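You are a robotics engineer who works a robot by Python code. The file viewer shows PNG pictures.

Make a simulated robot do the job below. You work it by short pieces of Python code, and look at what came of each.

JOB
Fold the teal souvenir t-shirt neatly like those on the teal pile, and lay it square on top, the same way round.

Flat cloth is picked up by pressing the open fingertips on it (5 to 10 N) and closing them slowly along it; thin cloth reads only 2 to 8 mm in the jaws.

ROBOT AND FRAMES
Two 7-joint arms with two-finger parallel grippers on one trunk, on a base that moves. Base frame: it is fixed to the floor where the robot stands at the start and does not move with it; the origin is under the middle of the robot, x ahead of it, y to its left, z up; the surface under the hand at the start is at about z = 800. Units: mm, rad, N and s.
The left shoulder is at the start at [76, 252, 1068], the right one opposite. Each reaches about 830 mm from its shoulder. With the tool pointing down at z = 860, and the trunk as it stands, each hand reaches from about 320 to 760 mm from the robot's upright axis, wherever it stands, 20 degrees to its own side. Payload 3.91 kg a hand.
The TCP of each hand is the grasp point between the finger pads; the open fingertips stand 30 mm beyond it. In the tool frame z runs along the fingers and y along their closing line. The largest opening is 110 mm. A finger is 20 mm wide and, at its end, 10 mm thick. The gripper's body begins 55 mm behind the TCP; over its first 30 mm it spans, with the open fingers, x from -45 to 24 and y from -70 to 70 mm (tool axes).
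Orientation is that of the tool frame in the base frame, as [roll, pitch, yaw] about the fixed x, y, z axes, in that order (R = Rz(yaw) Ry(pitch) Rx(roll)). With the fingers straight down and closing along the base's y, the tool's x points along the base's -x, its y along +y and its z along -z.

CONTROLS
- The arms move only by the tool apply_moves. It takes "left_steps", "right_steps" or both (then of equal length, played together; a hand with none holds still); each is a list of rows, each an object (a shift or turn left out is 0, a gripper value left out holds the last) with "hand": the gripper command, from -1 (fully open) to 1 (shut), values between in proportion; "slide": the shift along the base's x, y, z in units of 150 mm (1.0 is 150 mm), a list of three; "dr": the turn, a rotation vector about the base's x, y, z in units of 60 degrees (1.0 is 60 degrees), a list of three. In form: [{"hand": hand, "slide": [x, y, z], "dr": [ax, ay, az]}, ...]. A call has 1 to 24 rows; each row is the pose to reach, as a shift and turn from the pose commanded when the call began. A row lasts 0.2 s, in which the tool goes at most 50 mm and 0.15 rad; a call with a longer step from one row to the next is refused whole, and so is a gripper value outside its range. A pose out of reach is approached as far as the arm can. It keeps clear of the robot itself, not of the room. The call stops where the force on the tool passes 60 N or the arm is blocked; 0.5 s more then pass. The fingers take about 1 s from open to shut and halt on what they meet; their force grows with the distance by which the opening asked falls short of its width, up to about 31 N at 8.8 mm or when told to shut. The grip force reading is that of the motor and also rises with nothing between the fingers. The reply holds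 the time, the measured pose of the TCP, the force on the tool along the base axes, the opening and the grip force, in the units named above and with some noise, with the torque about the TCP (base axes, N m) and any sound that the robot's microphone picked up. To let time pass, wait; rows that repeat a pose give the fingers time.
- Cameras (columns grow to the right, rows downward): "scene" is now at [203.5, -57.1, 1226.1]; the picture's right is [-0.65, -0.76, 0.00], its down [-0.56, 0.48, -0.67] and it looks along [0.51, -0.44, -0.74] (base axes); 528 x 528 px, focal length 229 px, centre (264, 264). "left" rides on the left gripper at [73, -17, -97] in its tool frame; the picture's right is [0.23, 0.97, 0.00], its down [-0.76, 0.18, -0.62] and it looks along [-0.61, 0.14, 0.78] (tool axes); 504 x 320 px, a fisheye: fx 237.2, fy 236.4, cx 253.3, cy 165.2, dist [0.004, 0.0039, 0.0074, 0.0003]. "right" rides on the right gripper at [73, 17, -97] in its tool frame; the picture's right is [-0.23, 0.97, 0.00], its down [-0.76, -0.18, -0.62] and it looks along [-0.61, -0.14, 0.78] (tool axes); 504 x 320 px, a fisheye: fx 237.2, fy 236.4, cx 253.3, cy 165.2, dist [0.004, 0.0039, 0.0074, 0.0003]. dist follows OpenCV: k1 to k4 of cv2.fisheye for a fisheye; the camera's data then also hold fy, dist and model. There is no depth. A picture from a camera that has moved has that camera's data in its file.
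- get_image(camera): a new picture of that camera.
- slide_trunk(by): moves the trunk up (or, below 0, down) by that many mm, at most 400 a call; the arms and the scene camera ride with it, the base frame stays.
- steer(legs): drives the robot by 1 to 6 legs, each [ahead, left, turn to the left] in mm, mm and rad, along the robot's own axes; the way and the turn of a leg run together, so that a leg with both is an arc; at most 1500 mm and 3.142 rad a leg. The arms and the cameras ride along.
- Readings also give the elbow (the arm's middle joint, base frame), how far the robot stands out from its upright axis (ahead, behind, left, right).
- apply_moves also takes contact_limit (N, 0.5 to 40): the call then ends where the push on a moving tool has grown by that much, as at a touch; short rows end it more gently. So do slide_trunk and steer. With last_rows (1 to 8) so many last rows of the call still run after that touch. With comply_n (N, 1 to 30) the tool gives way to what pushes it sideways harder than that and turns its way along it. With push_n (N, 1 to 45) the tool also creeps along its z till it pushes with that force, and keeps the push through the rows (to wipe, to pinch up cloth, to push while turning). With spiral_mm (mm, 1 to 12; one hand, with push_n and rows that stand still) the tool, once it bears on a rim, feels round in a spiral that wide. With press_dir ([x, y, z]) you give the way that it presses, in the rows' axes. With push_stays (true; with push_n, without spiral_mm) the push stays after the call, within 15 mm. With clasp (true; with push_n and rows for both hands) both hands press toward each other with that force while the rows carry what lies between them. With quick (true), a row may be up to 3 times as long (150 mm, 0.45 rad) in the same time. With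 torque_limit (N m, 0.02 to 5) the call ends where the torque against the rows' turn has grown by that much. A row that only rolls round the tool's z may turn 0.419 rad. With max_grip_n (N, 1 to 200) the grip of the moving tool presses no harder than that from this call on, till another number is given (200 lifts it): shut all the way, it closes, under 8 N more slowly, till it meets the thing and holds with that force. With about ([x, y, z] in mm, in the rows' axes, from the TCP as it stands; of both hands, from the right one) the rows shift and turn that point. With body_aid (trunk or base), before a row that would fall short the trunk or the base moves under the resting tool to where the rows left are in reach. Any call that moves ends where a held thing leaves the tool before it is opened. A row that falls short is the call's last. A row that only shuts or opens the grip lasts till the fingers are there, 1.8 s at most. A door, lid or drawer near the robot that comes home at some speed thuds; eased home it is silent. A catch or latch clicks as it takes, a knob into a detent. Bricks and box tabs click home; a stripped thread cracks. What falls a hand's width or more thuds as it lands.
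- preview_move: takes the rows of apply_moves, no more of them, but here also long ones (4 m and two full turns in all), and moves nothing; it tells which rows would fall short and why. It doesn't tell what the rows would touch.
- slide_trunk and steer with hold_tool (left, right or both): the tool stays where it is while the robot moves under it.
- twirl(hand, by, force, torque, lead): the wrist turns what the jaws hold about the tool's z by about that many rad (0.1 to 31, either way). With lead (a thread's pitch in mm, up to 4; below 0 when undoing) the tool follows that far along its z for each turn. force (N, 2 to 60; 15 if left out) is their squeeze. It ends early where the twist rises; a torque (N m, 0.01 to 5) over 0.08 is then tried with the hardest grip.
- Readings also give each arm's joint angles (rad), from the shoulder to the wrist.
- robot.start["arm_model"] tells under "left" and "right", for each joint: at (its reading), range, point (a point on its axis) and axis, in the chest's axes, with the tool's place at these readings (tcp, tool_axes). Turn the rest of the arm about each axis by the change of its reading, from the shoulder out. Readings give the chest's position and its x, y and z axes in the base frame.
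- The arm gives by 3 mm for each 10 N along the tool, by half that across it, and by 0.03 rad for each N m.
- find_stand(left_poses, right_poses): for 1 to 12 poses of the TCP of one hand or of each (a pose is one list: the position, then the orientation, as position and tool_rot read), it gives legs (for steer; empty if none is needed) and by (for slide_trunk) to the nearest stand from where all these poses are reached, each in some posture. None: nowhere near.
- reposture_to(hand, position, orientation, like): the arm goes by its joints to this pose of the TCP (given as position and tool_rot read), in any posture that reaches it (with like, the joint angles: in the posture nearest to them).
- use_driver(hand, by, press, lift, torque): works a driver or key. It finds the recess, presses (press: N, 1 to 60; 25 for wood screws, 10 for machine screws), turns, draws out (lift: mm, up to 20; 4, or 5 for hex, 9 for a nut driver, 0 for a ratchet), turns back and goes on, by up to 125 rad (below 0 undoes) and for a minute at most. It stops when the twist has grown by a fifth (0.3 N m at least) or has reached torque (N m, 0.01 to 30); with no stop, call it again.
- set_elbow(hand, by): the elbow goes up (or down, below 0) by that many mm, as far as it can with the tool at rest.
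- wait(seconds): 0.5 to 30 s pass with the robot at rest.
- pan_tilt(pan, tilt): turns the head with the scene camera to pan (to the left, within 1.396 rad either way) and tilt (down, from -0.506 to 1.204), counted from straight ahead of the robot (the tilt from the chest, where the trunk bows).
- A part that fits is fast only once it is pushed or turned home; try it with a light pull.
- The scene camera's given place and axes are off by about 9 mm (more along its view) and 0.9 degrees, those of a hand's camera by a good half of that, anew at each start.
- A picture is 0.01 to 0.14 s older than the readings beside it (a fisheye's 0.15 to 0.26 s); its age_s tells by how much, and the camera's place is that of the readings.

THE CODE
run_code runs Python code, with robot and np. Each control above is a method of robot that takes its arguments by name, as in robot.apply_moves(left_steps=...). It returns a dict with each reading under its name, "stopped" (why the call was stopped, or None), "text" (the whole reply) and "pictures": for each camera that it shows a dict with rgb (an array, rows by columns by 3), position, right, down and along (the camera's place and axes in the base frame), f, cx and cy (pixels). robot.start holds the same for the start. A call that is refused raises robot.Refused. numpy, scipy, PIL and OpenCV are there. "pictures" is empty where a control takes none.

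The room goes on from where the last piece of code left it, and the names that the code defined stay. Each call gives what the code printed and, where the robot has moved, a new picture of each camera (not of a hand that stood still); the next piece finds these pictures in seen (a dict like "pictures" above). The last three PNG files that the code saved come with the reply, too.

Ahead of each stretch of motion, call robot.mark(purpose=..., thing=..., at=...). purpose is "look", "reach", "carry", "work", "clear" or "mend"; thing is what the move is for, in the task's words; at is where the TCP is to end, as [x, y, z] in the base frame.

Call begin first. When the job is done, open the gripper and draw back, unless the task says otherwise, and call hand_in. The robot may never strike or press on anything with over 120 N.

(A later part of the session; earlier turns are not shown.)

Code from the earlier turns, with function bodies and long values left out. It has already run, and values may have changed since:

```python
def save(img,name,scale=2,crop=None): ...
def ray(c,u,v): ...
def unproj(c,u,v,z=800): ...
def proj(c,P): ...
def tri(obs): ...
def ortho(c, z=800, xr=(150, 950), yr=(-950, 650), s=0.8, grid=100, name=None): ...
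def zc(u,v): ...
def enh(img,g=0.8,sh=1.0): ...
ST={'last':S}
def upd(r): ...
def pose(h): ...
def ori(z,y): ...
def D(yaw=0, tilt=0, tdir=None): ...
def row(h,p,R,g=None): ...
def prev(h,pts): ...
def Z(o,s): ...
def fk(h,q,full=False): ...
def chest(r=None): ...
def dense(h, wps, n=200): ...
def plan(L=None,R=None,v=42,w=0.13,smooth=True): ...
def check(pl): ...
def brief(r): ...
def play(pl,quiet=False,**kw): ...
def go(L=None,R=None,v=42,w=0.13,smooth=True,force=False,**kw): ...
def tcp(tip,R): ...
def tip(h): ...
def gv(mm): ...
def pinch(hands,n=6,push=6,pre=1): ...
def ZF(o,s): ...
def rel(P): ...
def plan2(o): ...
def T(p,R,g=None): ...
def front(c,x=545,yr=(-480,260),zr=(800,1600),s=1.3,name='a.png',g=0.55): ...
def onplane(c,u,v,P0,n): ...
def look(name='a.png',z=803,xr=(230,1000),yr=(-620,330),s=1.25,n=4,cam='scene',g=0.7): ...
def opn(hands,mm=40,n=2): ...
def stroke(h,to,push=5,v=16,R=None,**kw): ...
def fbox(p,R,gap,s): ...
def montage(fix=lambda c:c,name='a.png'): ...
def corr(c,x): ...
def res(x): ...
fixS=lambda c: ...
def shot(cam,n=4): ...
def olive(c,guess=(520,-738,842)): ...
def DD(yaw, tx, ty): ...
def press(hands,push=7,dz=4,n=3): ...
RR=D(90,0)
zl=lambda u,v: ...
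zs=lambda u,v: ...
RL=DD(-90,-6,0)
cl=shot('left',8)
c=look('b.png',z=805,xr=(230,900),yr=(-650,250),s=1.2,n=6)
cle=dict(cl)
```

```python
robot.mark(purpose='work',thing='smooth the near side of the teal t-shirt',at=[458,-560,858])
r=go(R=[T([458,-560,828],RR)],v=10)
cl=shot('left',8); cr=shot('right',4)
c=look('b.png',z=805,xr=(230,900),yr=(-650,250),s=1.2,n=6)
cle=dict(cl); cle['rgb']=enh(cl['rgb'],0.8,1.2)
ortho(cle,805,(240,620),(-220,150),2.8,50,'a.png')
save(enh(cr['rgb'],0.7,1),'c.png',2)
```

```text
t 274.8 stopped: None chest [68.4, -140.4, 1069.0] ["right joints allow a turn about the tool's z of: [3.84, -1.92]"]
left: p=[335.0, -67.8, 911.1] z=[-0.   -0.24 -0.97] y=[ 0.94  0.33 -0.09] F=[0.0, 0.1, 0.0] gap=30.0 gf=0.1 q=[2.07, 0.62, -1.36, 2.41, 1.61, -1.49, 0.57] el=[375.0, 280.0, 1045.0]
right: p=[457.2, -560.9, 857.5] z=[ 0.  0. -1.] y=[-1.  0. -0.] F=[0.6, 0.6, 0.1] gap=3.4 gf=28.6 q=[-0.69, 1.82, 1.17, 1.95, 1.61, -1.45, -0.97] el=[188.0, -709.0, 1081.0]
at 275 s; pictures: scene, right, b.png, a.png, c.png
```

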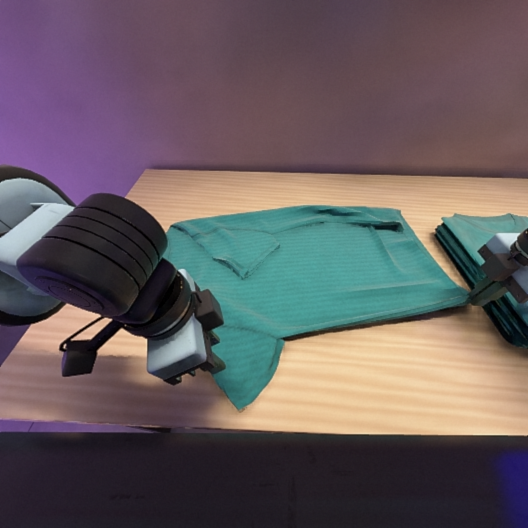

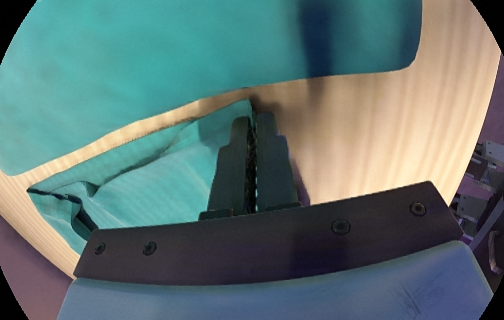

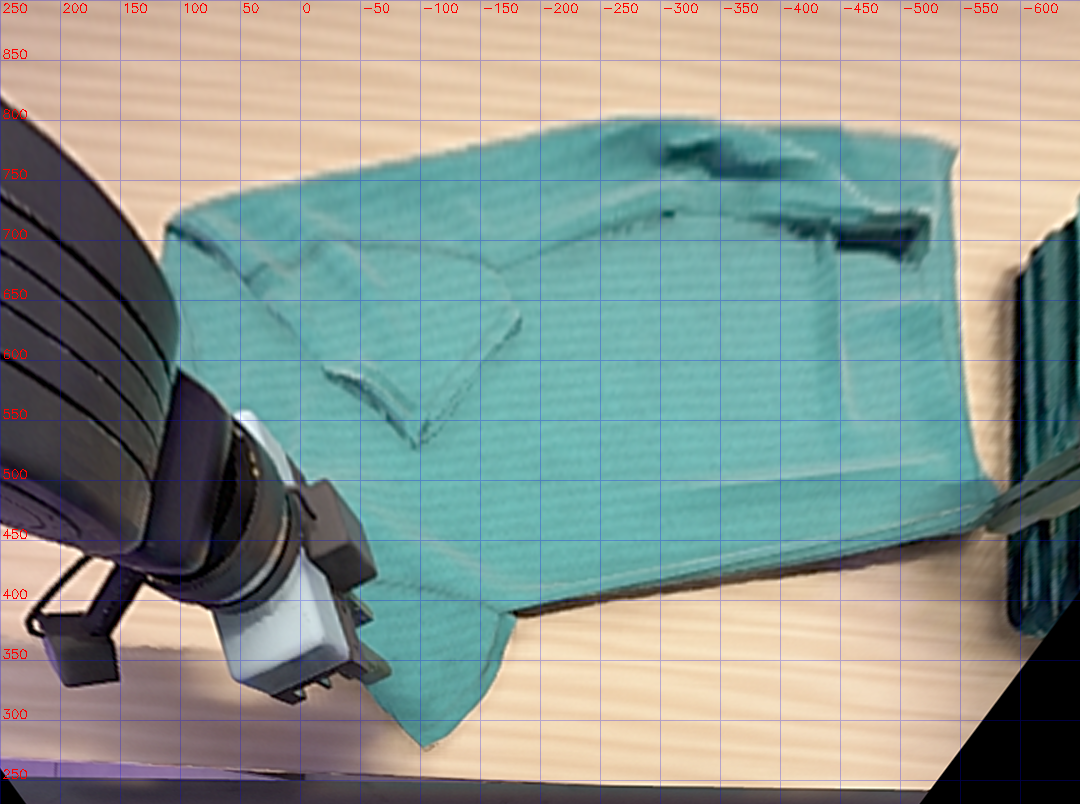

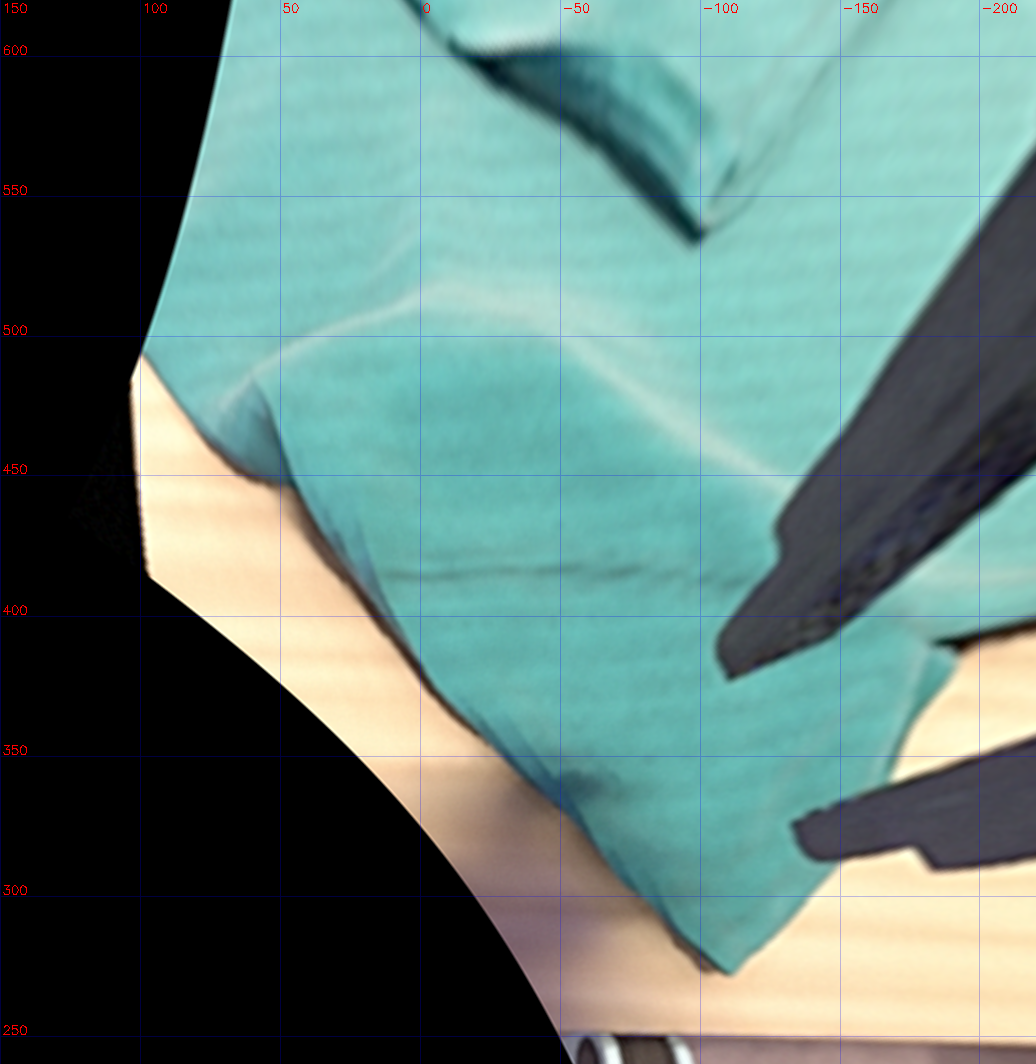

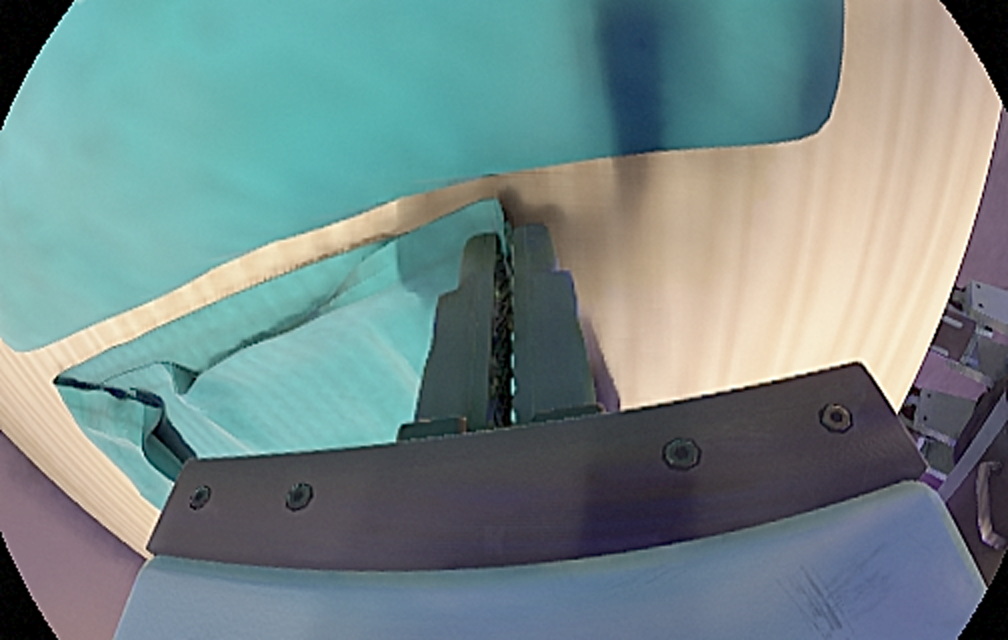

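```python
robot.mark(purpose='reach',thing='near sleeve cuff of the teal t-shirt',at=[311,-114,835])
RL=D(-46,0)
r=go(L=[T([316,-108,838],RL,gv(27)),T([311,-114,811],RL,gv(27))],v=22)
cl=shot('left',6)
save(enh(cl['rgb'],0.7,1.2),'a.png',4,(130,20,400,220))
```

```text
t 276.7 stopped: None chest [68.7, -140.4, 1068.2] ["left joints allow a turn about the tool's z of: [4.189, -1.745]"]
left: p=[310.5, -114.7, 840.6] z=[ 0. -0. -1.] y=[0.72 0.69 0.  ] F=[0.0, 0.0, 0.1] gap=26.9 gf=0.0 q=[2.05, 0.29, -1.6, 2.3, 1.47, -1.59, 1.21] el=[413.0, 176.0, 1028.0]
right: p=[457.5, -560.5, 857.7] z=[ 0.  0. -1.] y=[-1.  0. -0.] F=[0.5, 0.6, 0.2] gap=3.4 gf=28.0 q=[-0.68, 1.82, 1.17, 1.95, 1.61, -1.46, -0.97] el=[188.0, -709.0, 1080.0]
at 277 s; pictures: scene, left, a.png
```

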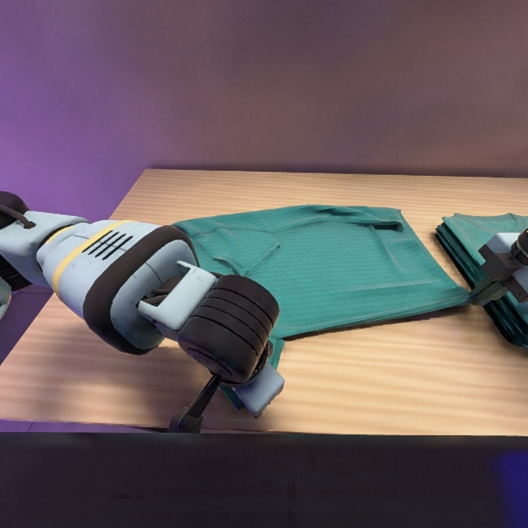

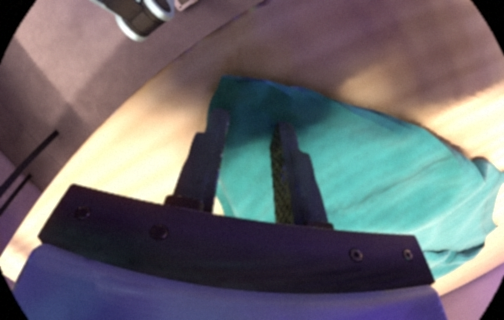

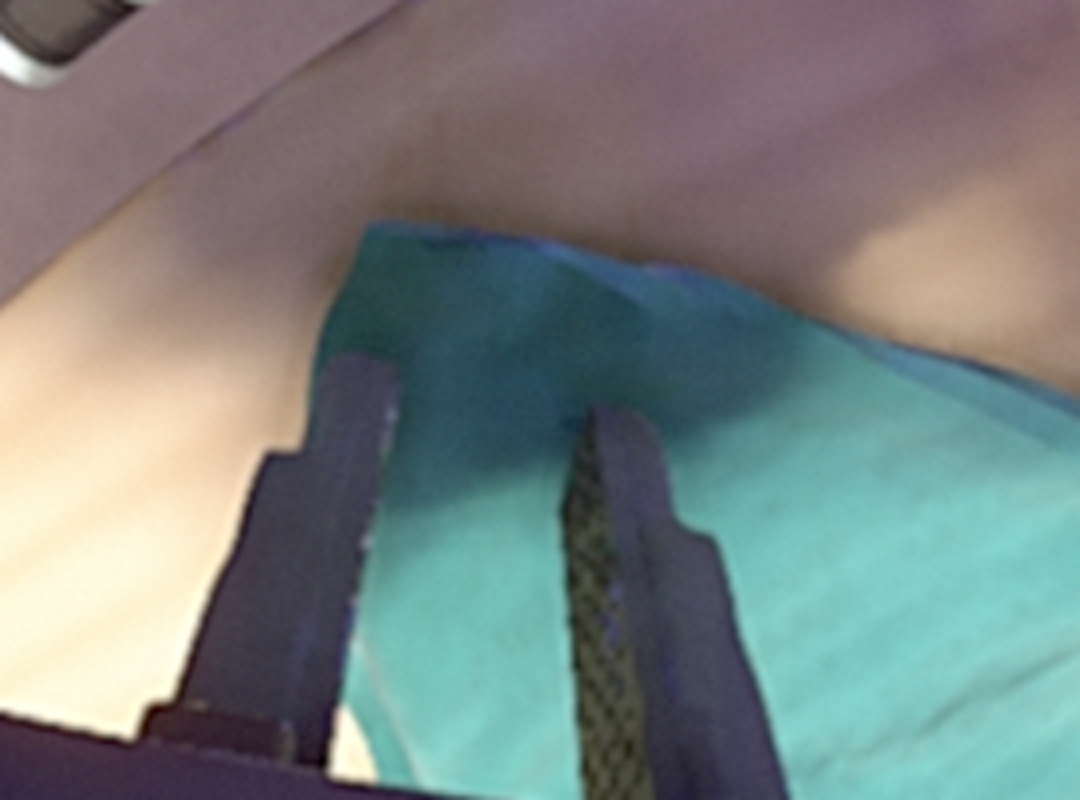

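```python
r=press(['left'],push=7,dz=4,n=3)
r=pinch(['left'],n=5,push=6,pre=1)
g=ST['last']['left_gripper_opening'] if 'left_gripper_opening' in ST['last'] else None
print([k for k in ST['last'] if k.startswith('left')])
robot.mark(purpose='work',thing='fold the near side of the teal t-shirt',at=[450,-76,992])
r=go(L=[T([322,-110,850],D(-50,0)),T([375,-95,922],D(-64,0)),T([450,-76,962],D(-82,0))],
     R=[T([464,-558,838],RR),T([480,-555,856],RR),T([505,-552,868],RR)],v=30)
cl=shot('left',6); c=shot('scene',6)
save(enh(cl['rgb'],0.7,1.2),'a.png',2.4)
save(enh(c['rgb'],0.7,1),'c.png',3.4,(100,180,480,420))
```

```text
[([310.8, -114.6, 805.3], [0.3, 0.7, 9.4])] None
t 284.8 stopped: None chest [68.5, -140.5, 1068.2] ["left joints allow a turn about the tool's z of: [4.189, -1.745]"]
left: p=[311.1, -114.4, 835.6] z=[ 0.01 -0.   -1.  ] y=[0.72 0.69 0.  ] F=[0.2, -0.9, 6.3] gap=2.7 gf=14.5 q=[2.04, 0.3, -1.61, 2.3, 1.45, -1.58, 1.2] el=[413.0, 177.0, 1024.0]
right: p=[457.3, -560.7, 857.7] z=[ 0.  0. -1.] y=[-1.  0. -0.] F=[0.6, 0.5, 0.2] gap=3.4 gf=28.4 q=[-0.68, 1.82, 1.17, 1.95, 1.61, -1.46, -0.97] el=[188.0, -709.0, 1080.0]
['left_position', 'left_tool_rot', 'left_contact_force', 'left_mean force', 'left_moment', 'left_finger_gap', 'left_finger_force', 'left_joint angles', 'left_elbow', "left joints allow a turn about the tool's z of"]
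t 287.0 stopped: None chest [68.1, -140.6, 1069.4] ["left joints allow a turn about the tool's z of: [2.967, -2.967]", "right joints allow a turn about the tool's z of: [4.014, -1.92]"]
left: p=[449.1, -75.5, 990.9] z=[-0.    0.01 -1.  ] y=[0.99 0.14 0.  ] F=[-0.2, -0.3, 0.1] gap=2.5 gf=14.0 q=[2.3, 0.43, -1.38, 1.88, 1.79, -1.77, 0.06] el=[398.0, 220.0, 1114.0]
right: p=[505.2, -551.7, 898.7] z=[-0.   -0.01 -1.  ] y=[-1. -0.  0.] F=[-0.1, 0.1, 0.2] gap=3.4 gf=28.4 q=[-0.67, 1.96, 1.24, 1.77, 1.69, -1.53, -1.01] el=[231.0, -690.0, 1100.0]
at 288 s; pictures: scene, right, left, a.png, c.png
```

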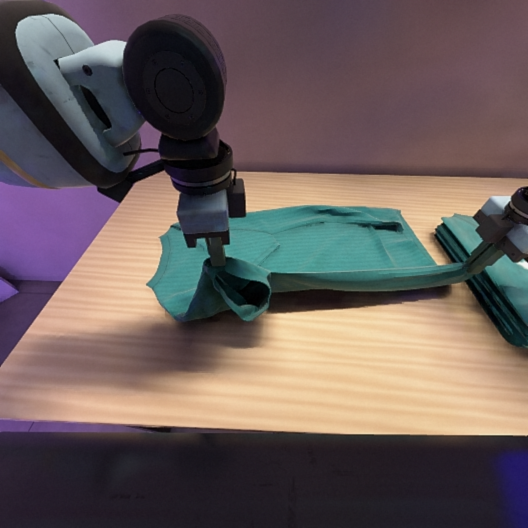

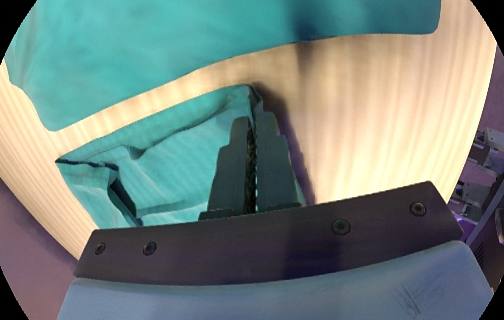

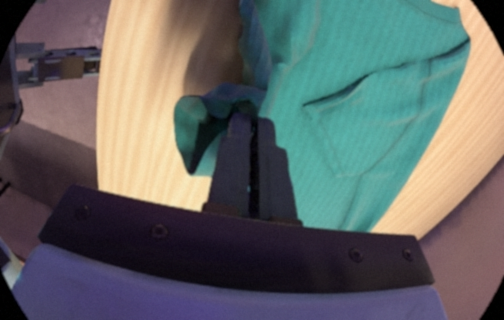

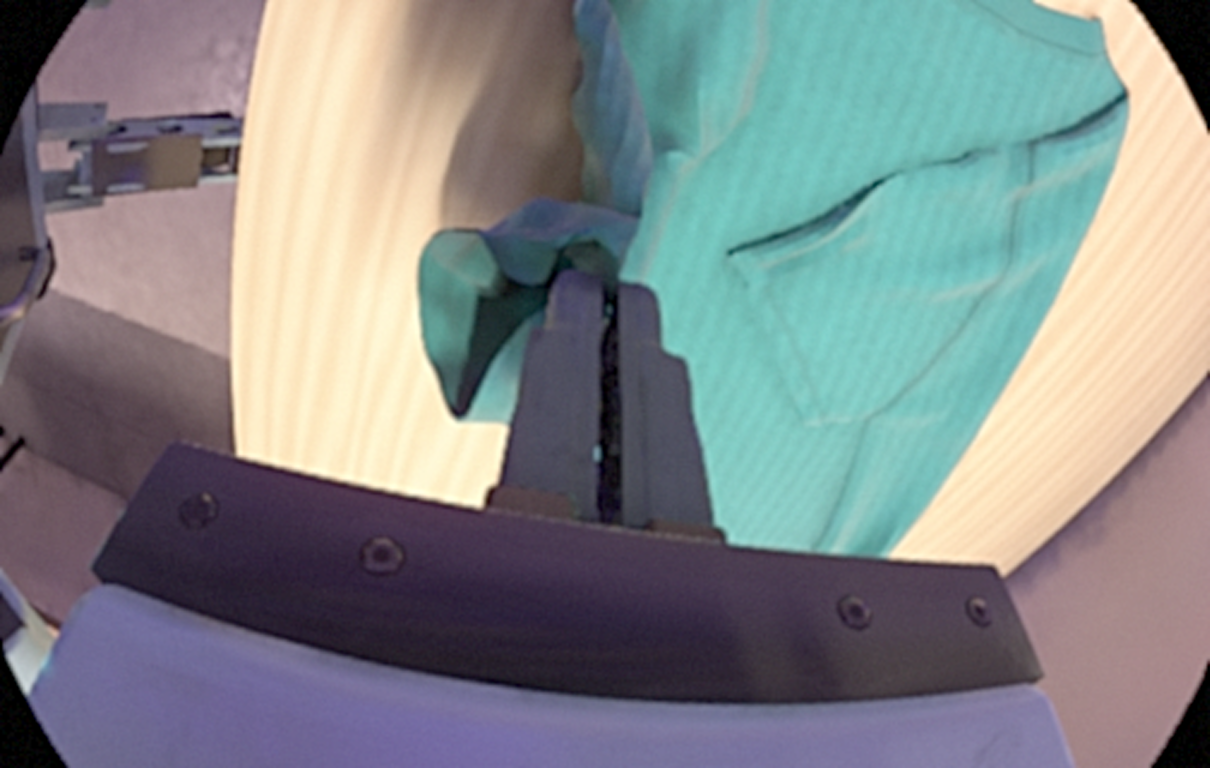

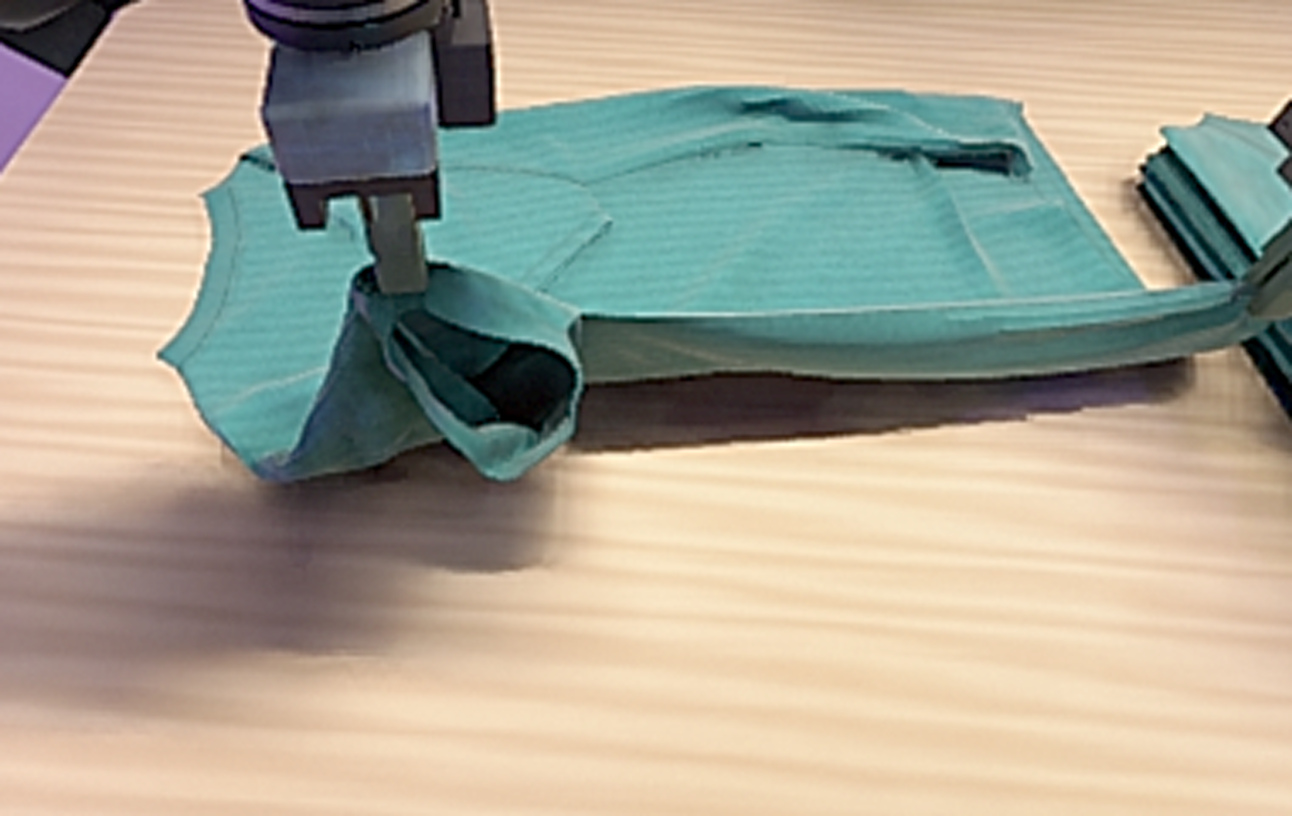

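```python
robot.mark(purpose='work',thing='fold the near side of the teal t-shirt',at=[612,-55,895])
r=go(L=[T([515,-66,958],DD(-95,-5,0)),T([575,-58,920],DD(-106,-10,0)),T([610,-55,866],DD(-114,-12,0))],
     R=[T([530,-549,870],RR),T([553,-547,860],RR),T([570,-545,842],RR)],v=32)
cl=shot('left',6)
c=look('b.png',z=808,xr=(350,900),yr=(-650,250),s=1.3,n=6)
save(enh(cl['rgb'],0.7,1.2),'a.png',2.4)
save(enh(c['rgb'],0.6,1.5),'c.png',8,(140,200,310,315))
```

```text
t 289.7 stopped: None chest [68.4, -140.4, 1068.7] ["left joints allow a turn about the tool's z of: [1.745, -4.189]", "right joints allow a turn about the tool's z of: [4.014, -1.92]"]
left: p=[617.0, -55.7, 894.9] z=[-0.21  0.   -0.98] y=[ 0.89 -0.41 -0.19] F=[0.1, 0.0, 0.0] gap=2.5 gf=14.3 q=[2.15, 0.18, -1.52, 0.96, 1.7, -1.78, -1.18] el=[420.0, 140.0, 1065.0]
right: p=[570.6, -545.1, 871.6] z=[ 0.    0.01 -1.  ] y=[-1. -0. -0.] F=[0.2, 0.0, 0.5] gap=3.4 gf=28.4 q=[-0.76, 2.15, 1.22, 1.5, 1.72, -1.44, -1.1] el=[284.0, -657.0, 1098.0]
at 290 s; pictures: scene, right, left, b.png, a.png, c.png
```

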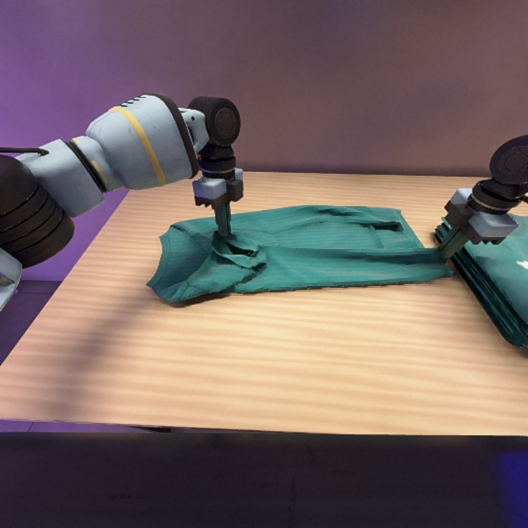

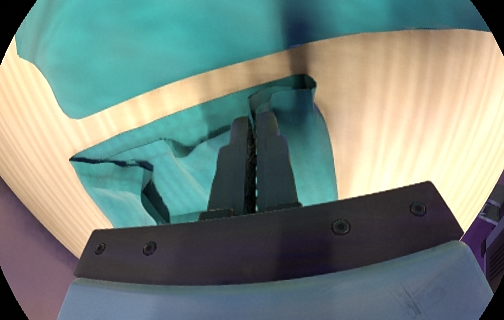

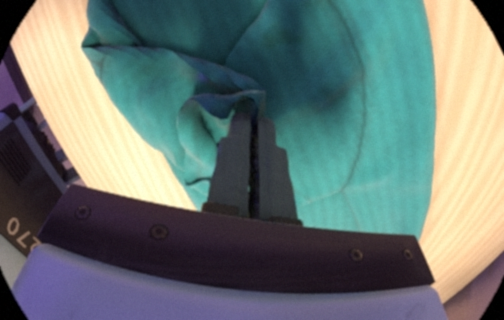

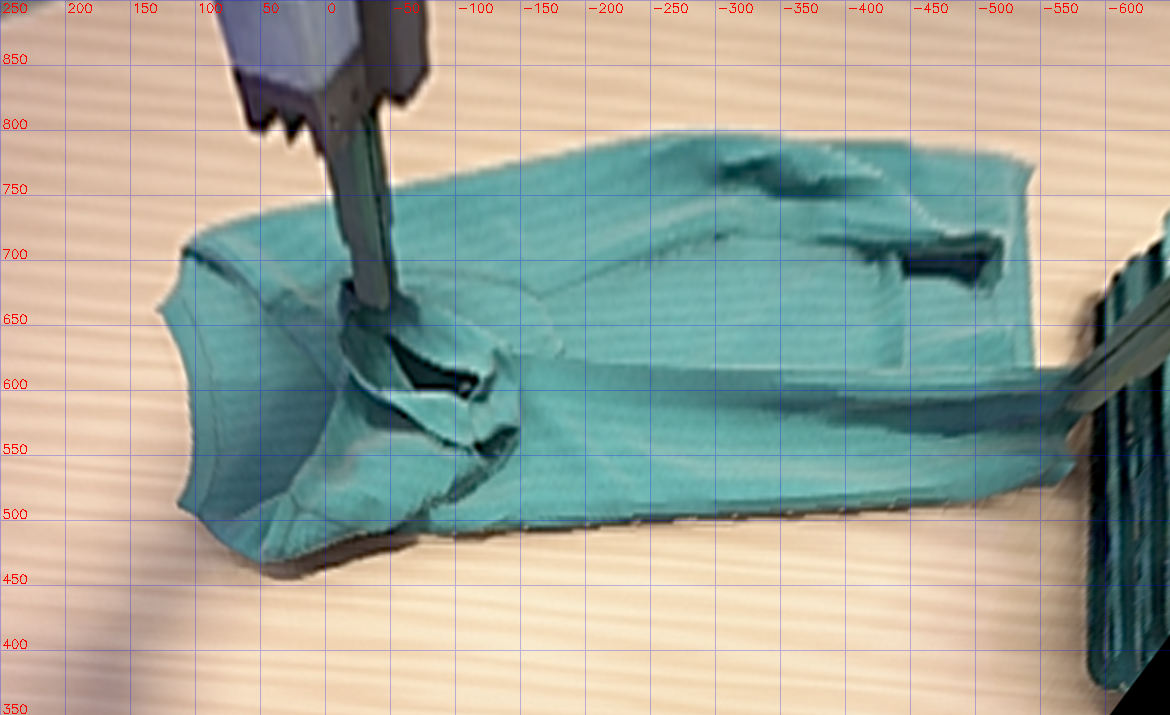

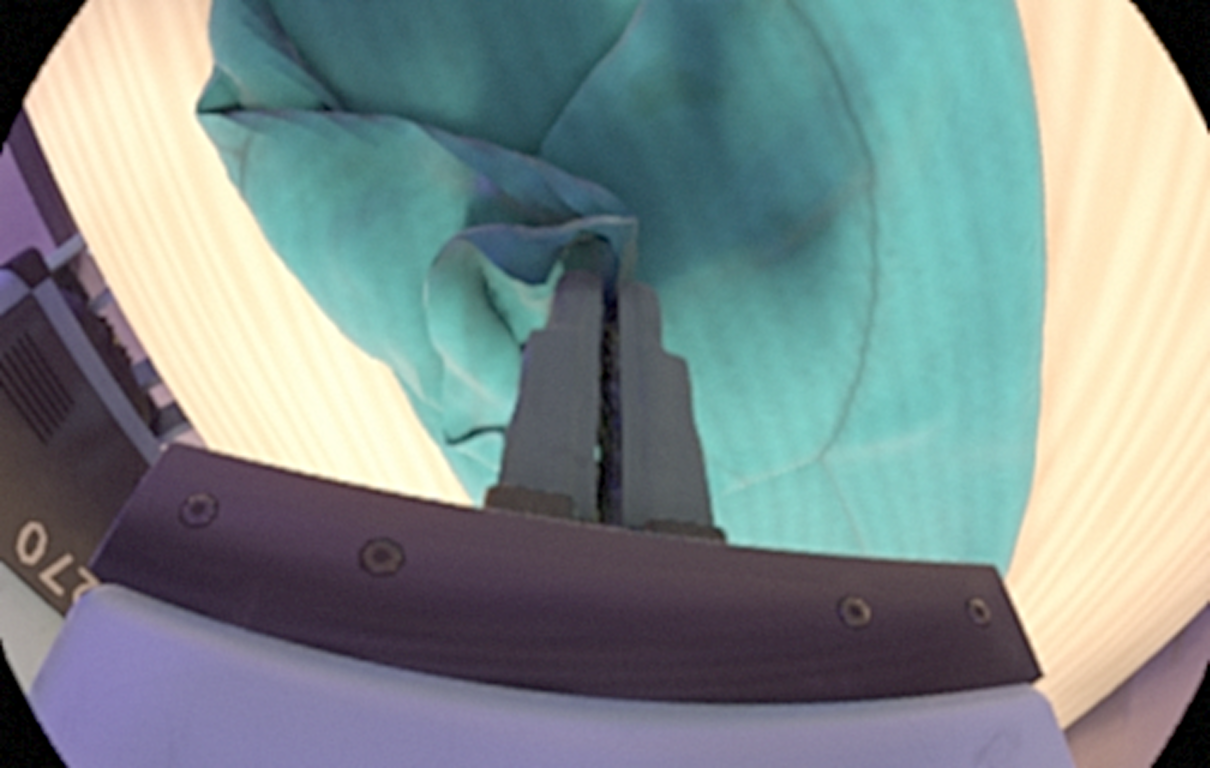

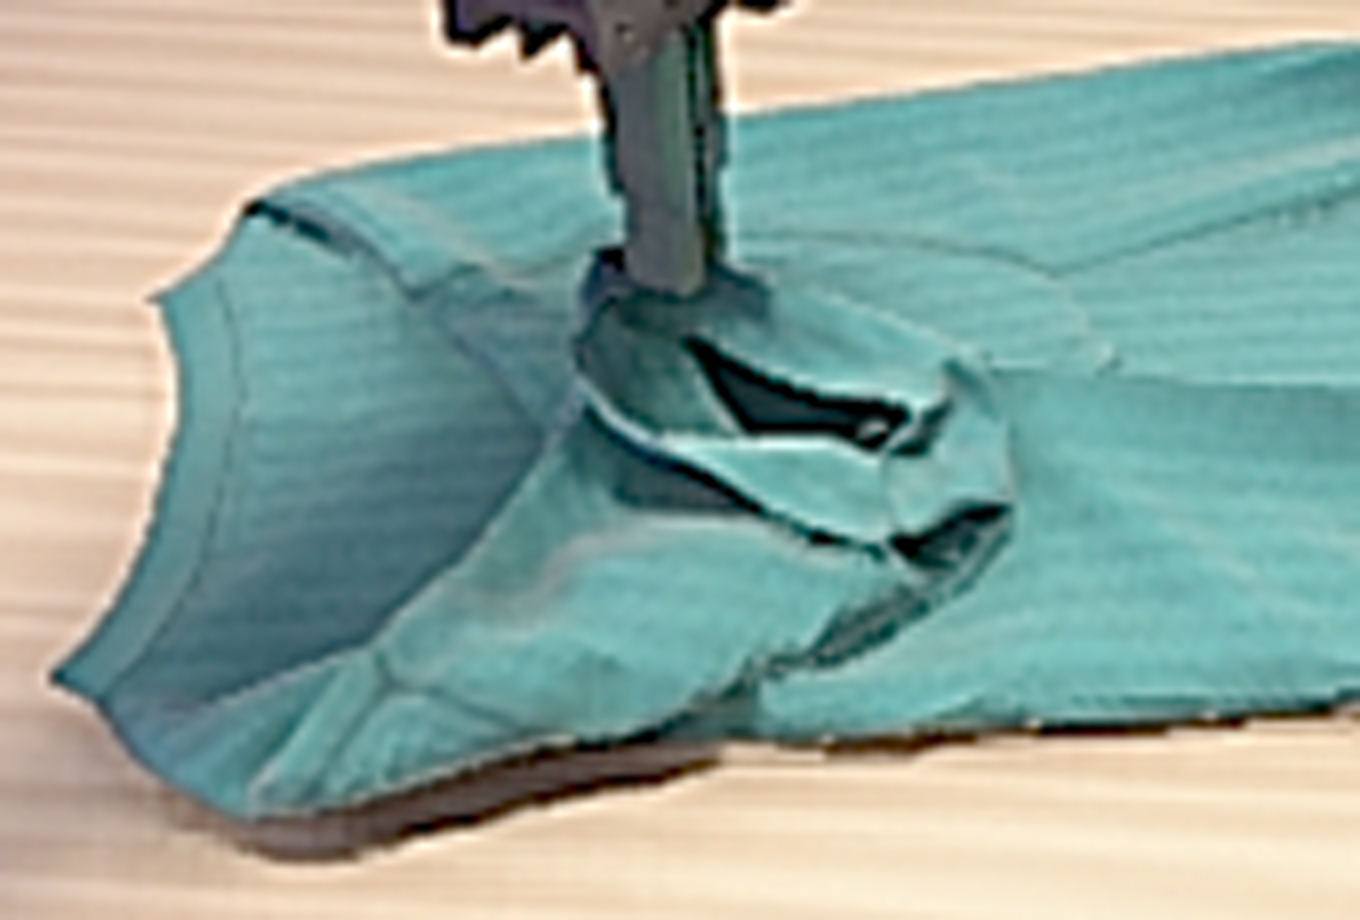

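```python
robot.mark(purpose='work',thing='fold the near side of the teal t-shirt',at=[636,-58,858])
r=go(L=[T([624,-56,845],DD(-116,-8,0)),T([635,-58,828],DD(-118,-4,0))],
     R=[T([581,-543,830],RR),T([588,-542,817],RR)],v=16)
cl=shot('left',6); cr=shot('right',4)
c=look('b.png',z=808,xr=(350,900),yr=(-650,250),s=1.3,n=6)
save(enh(cl['rgb'],0.7,1.2),'a.png',2.4)
save(enh(c['rgb'],0.6,1.5),'c.png',8,(140,200,310,315))
```

```text
t 291.5 stopped: None chest [68.4, -140.4, 1068.7] ["left joints allow a turn about the tool's z of: [1.745, -4.189]", "right joints allow a turn about the tool's z of: [4.189, -1.745]"]
left: p=[637.2, -58.1, 857.7] z=[-0.07 -0.   -1.  ] y=[ 0.88 -0.46 -0.06] F=[0.0, 0.0, 0.1] gap=2.5 gf=14.7 q=[2.1, 0.2, -1.54, 1.01, 1.58, -1.62, -1.23] el=[419.0, 146.0, 1048.0]
right: p=[587.7, -542.2, 846.9] z=[-0. -0. -1.] y=[-1.  0.  0.] F=[0.1, -0.2, -0.1] gap=3.4 gf=28.7 q=[-0.81, 2.21, 1.21, 1.41, 1.72, -1.39, -1.13] el=[302.0, -643.0, 1090.0]
at 292 s; pictures: scene, right, left, b.png, a.png, c.png
```

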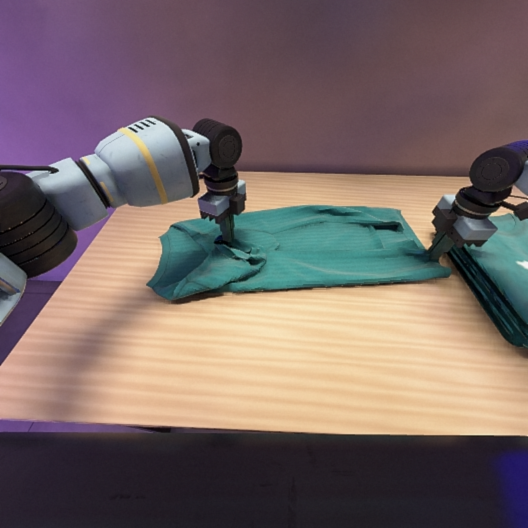

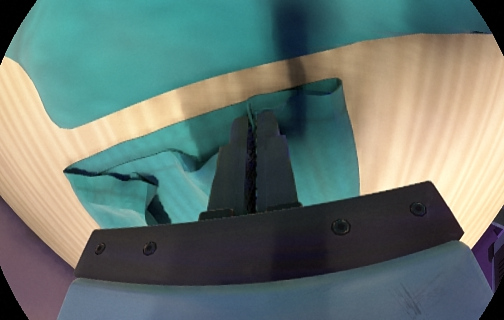

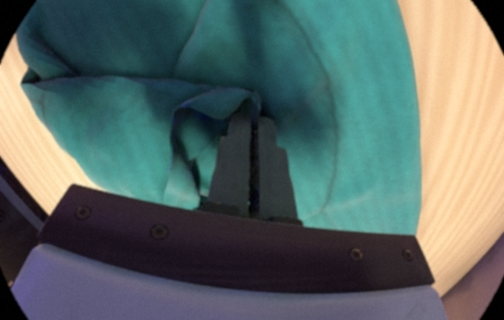

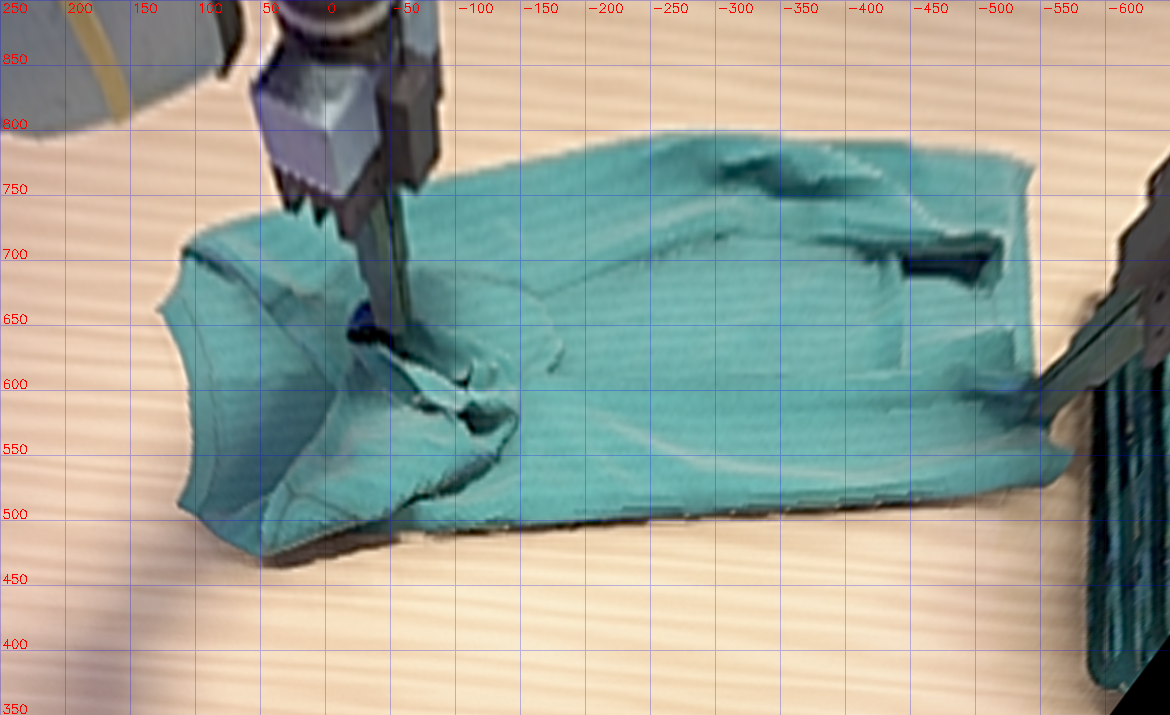

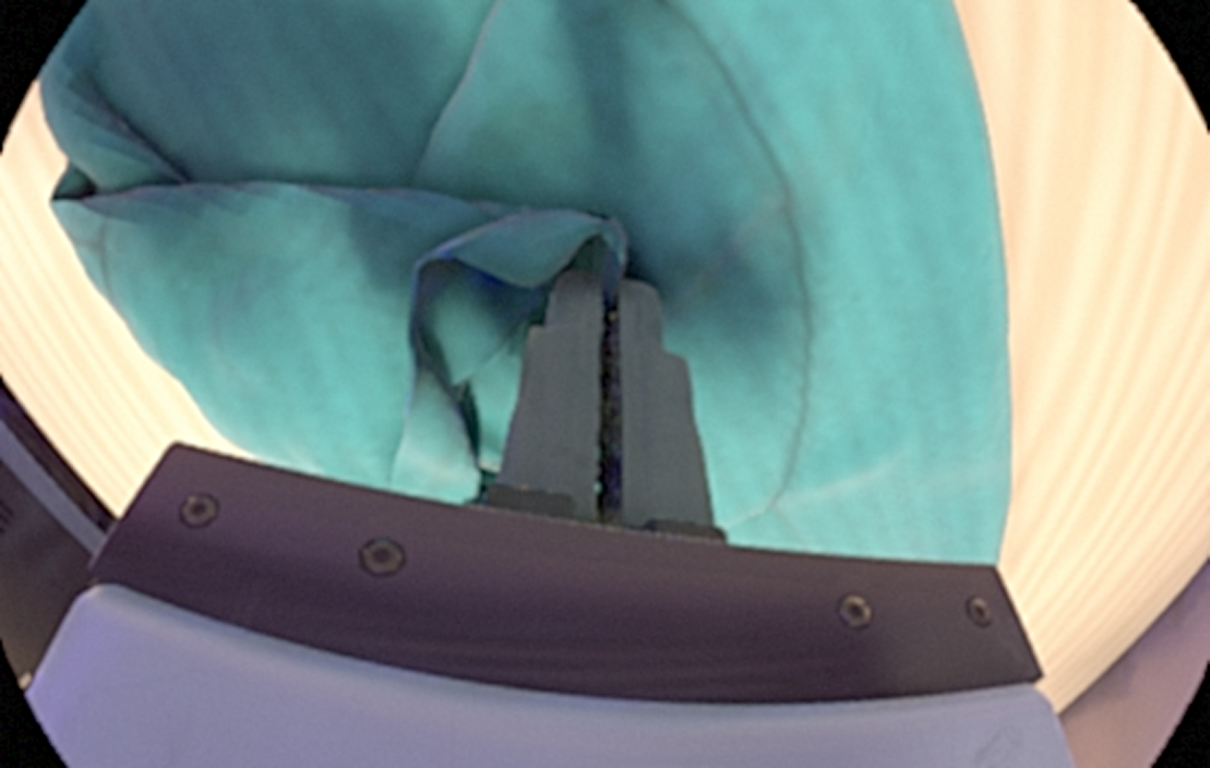

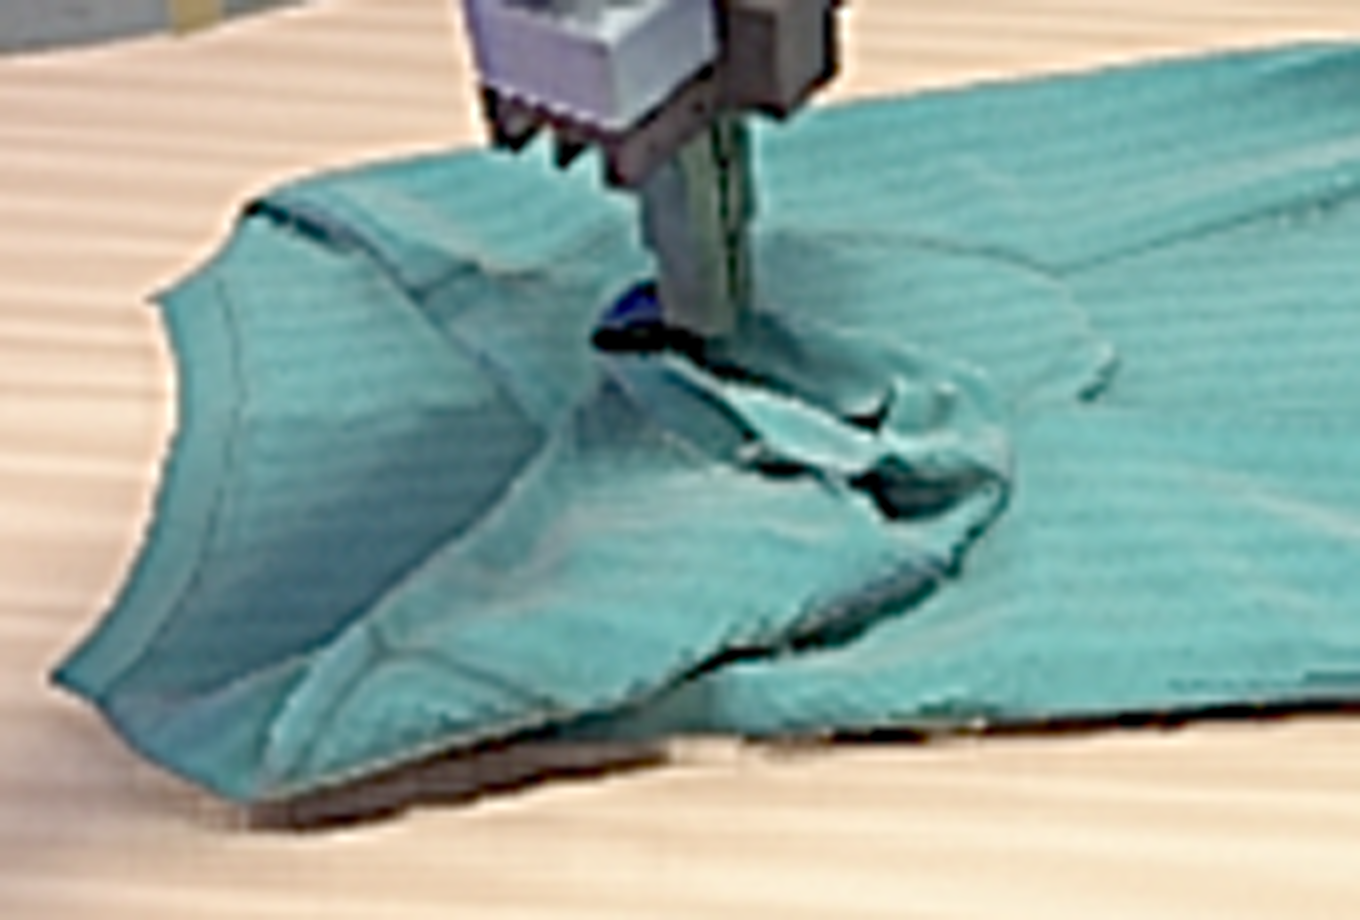

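```python
robot.mark(purpose='clear',thing='teal t-shirt',at=[630,-60,925])
RL=pose('left')[1]
r=go(L=[T([636,-58,828],RL,gv(18)),T([648,-64,834],RL,gv(24)),T([652,-66,862],RL,gv(34)),T([620,-62,895],DD(-118,0,0),gv(40))],
     R=[T([588,-542,817],RR,gv(16)),T([598,-542,820],RR,gv(20)),T([604,-538,850],RR,gv(30)),T([606,-525,885],RR,gv(30))],v=16)
cl=shot('left',8); cr=shot('right',4)
c=look('b.png',z=808,xr=(350,900),yr=(-650,250),s=1.3,n=8)
save(enh(cl['rgb'],0.7,1.2),'a.png',2.4)
save(enh(c['rgb'],0.6,1.5),'c.png',8,(140,200,310,315))
```

```text
t 293.7 stopped: None chest [68.4, -140.4, 1068.9] ["left joints allow a turn about the tool's z of: [1.745, -4.189]", "right joints allow a turn about the tool's z of: [4.189, -1.745]"]
left: p=[619.3, -61.7, 925.5] z=[ 0.  0. -1.] y=[ 0.88 -0.47  0.  ] F=[0.0, 0.3, 0.4] gap=39.8 gf=0.0 q=[2.21, 0.27, -1.51, 1.2, 1.61, -1.67, -1.12] el=[415.0, 168.0, 1084.0]
right: p=[605.9, -524.9, 915.3] z=[ 0. -0. -1.] y=[-1. -0. -0.] F=[-0.1, -0.3, 0.2] gap=31.1 gf=0.0 q=[-0.73, 2.28, 1.26, 1.33, 1.76, -1.52, -1.14] el=[315.0, -627.0, 1115.0]
at 294 s; pictures: scene, right, left, b.png, a.png, c.png
```

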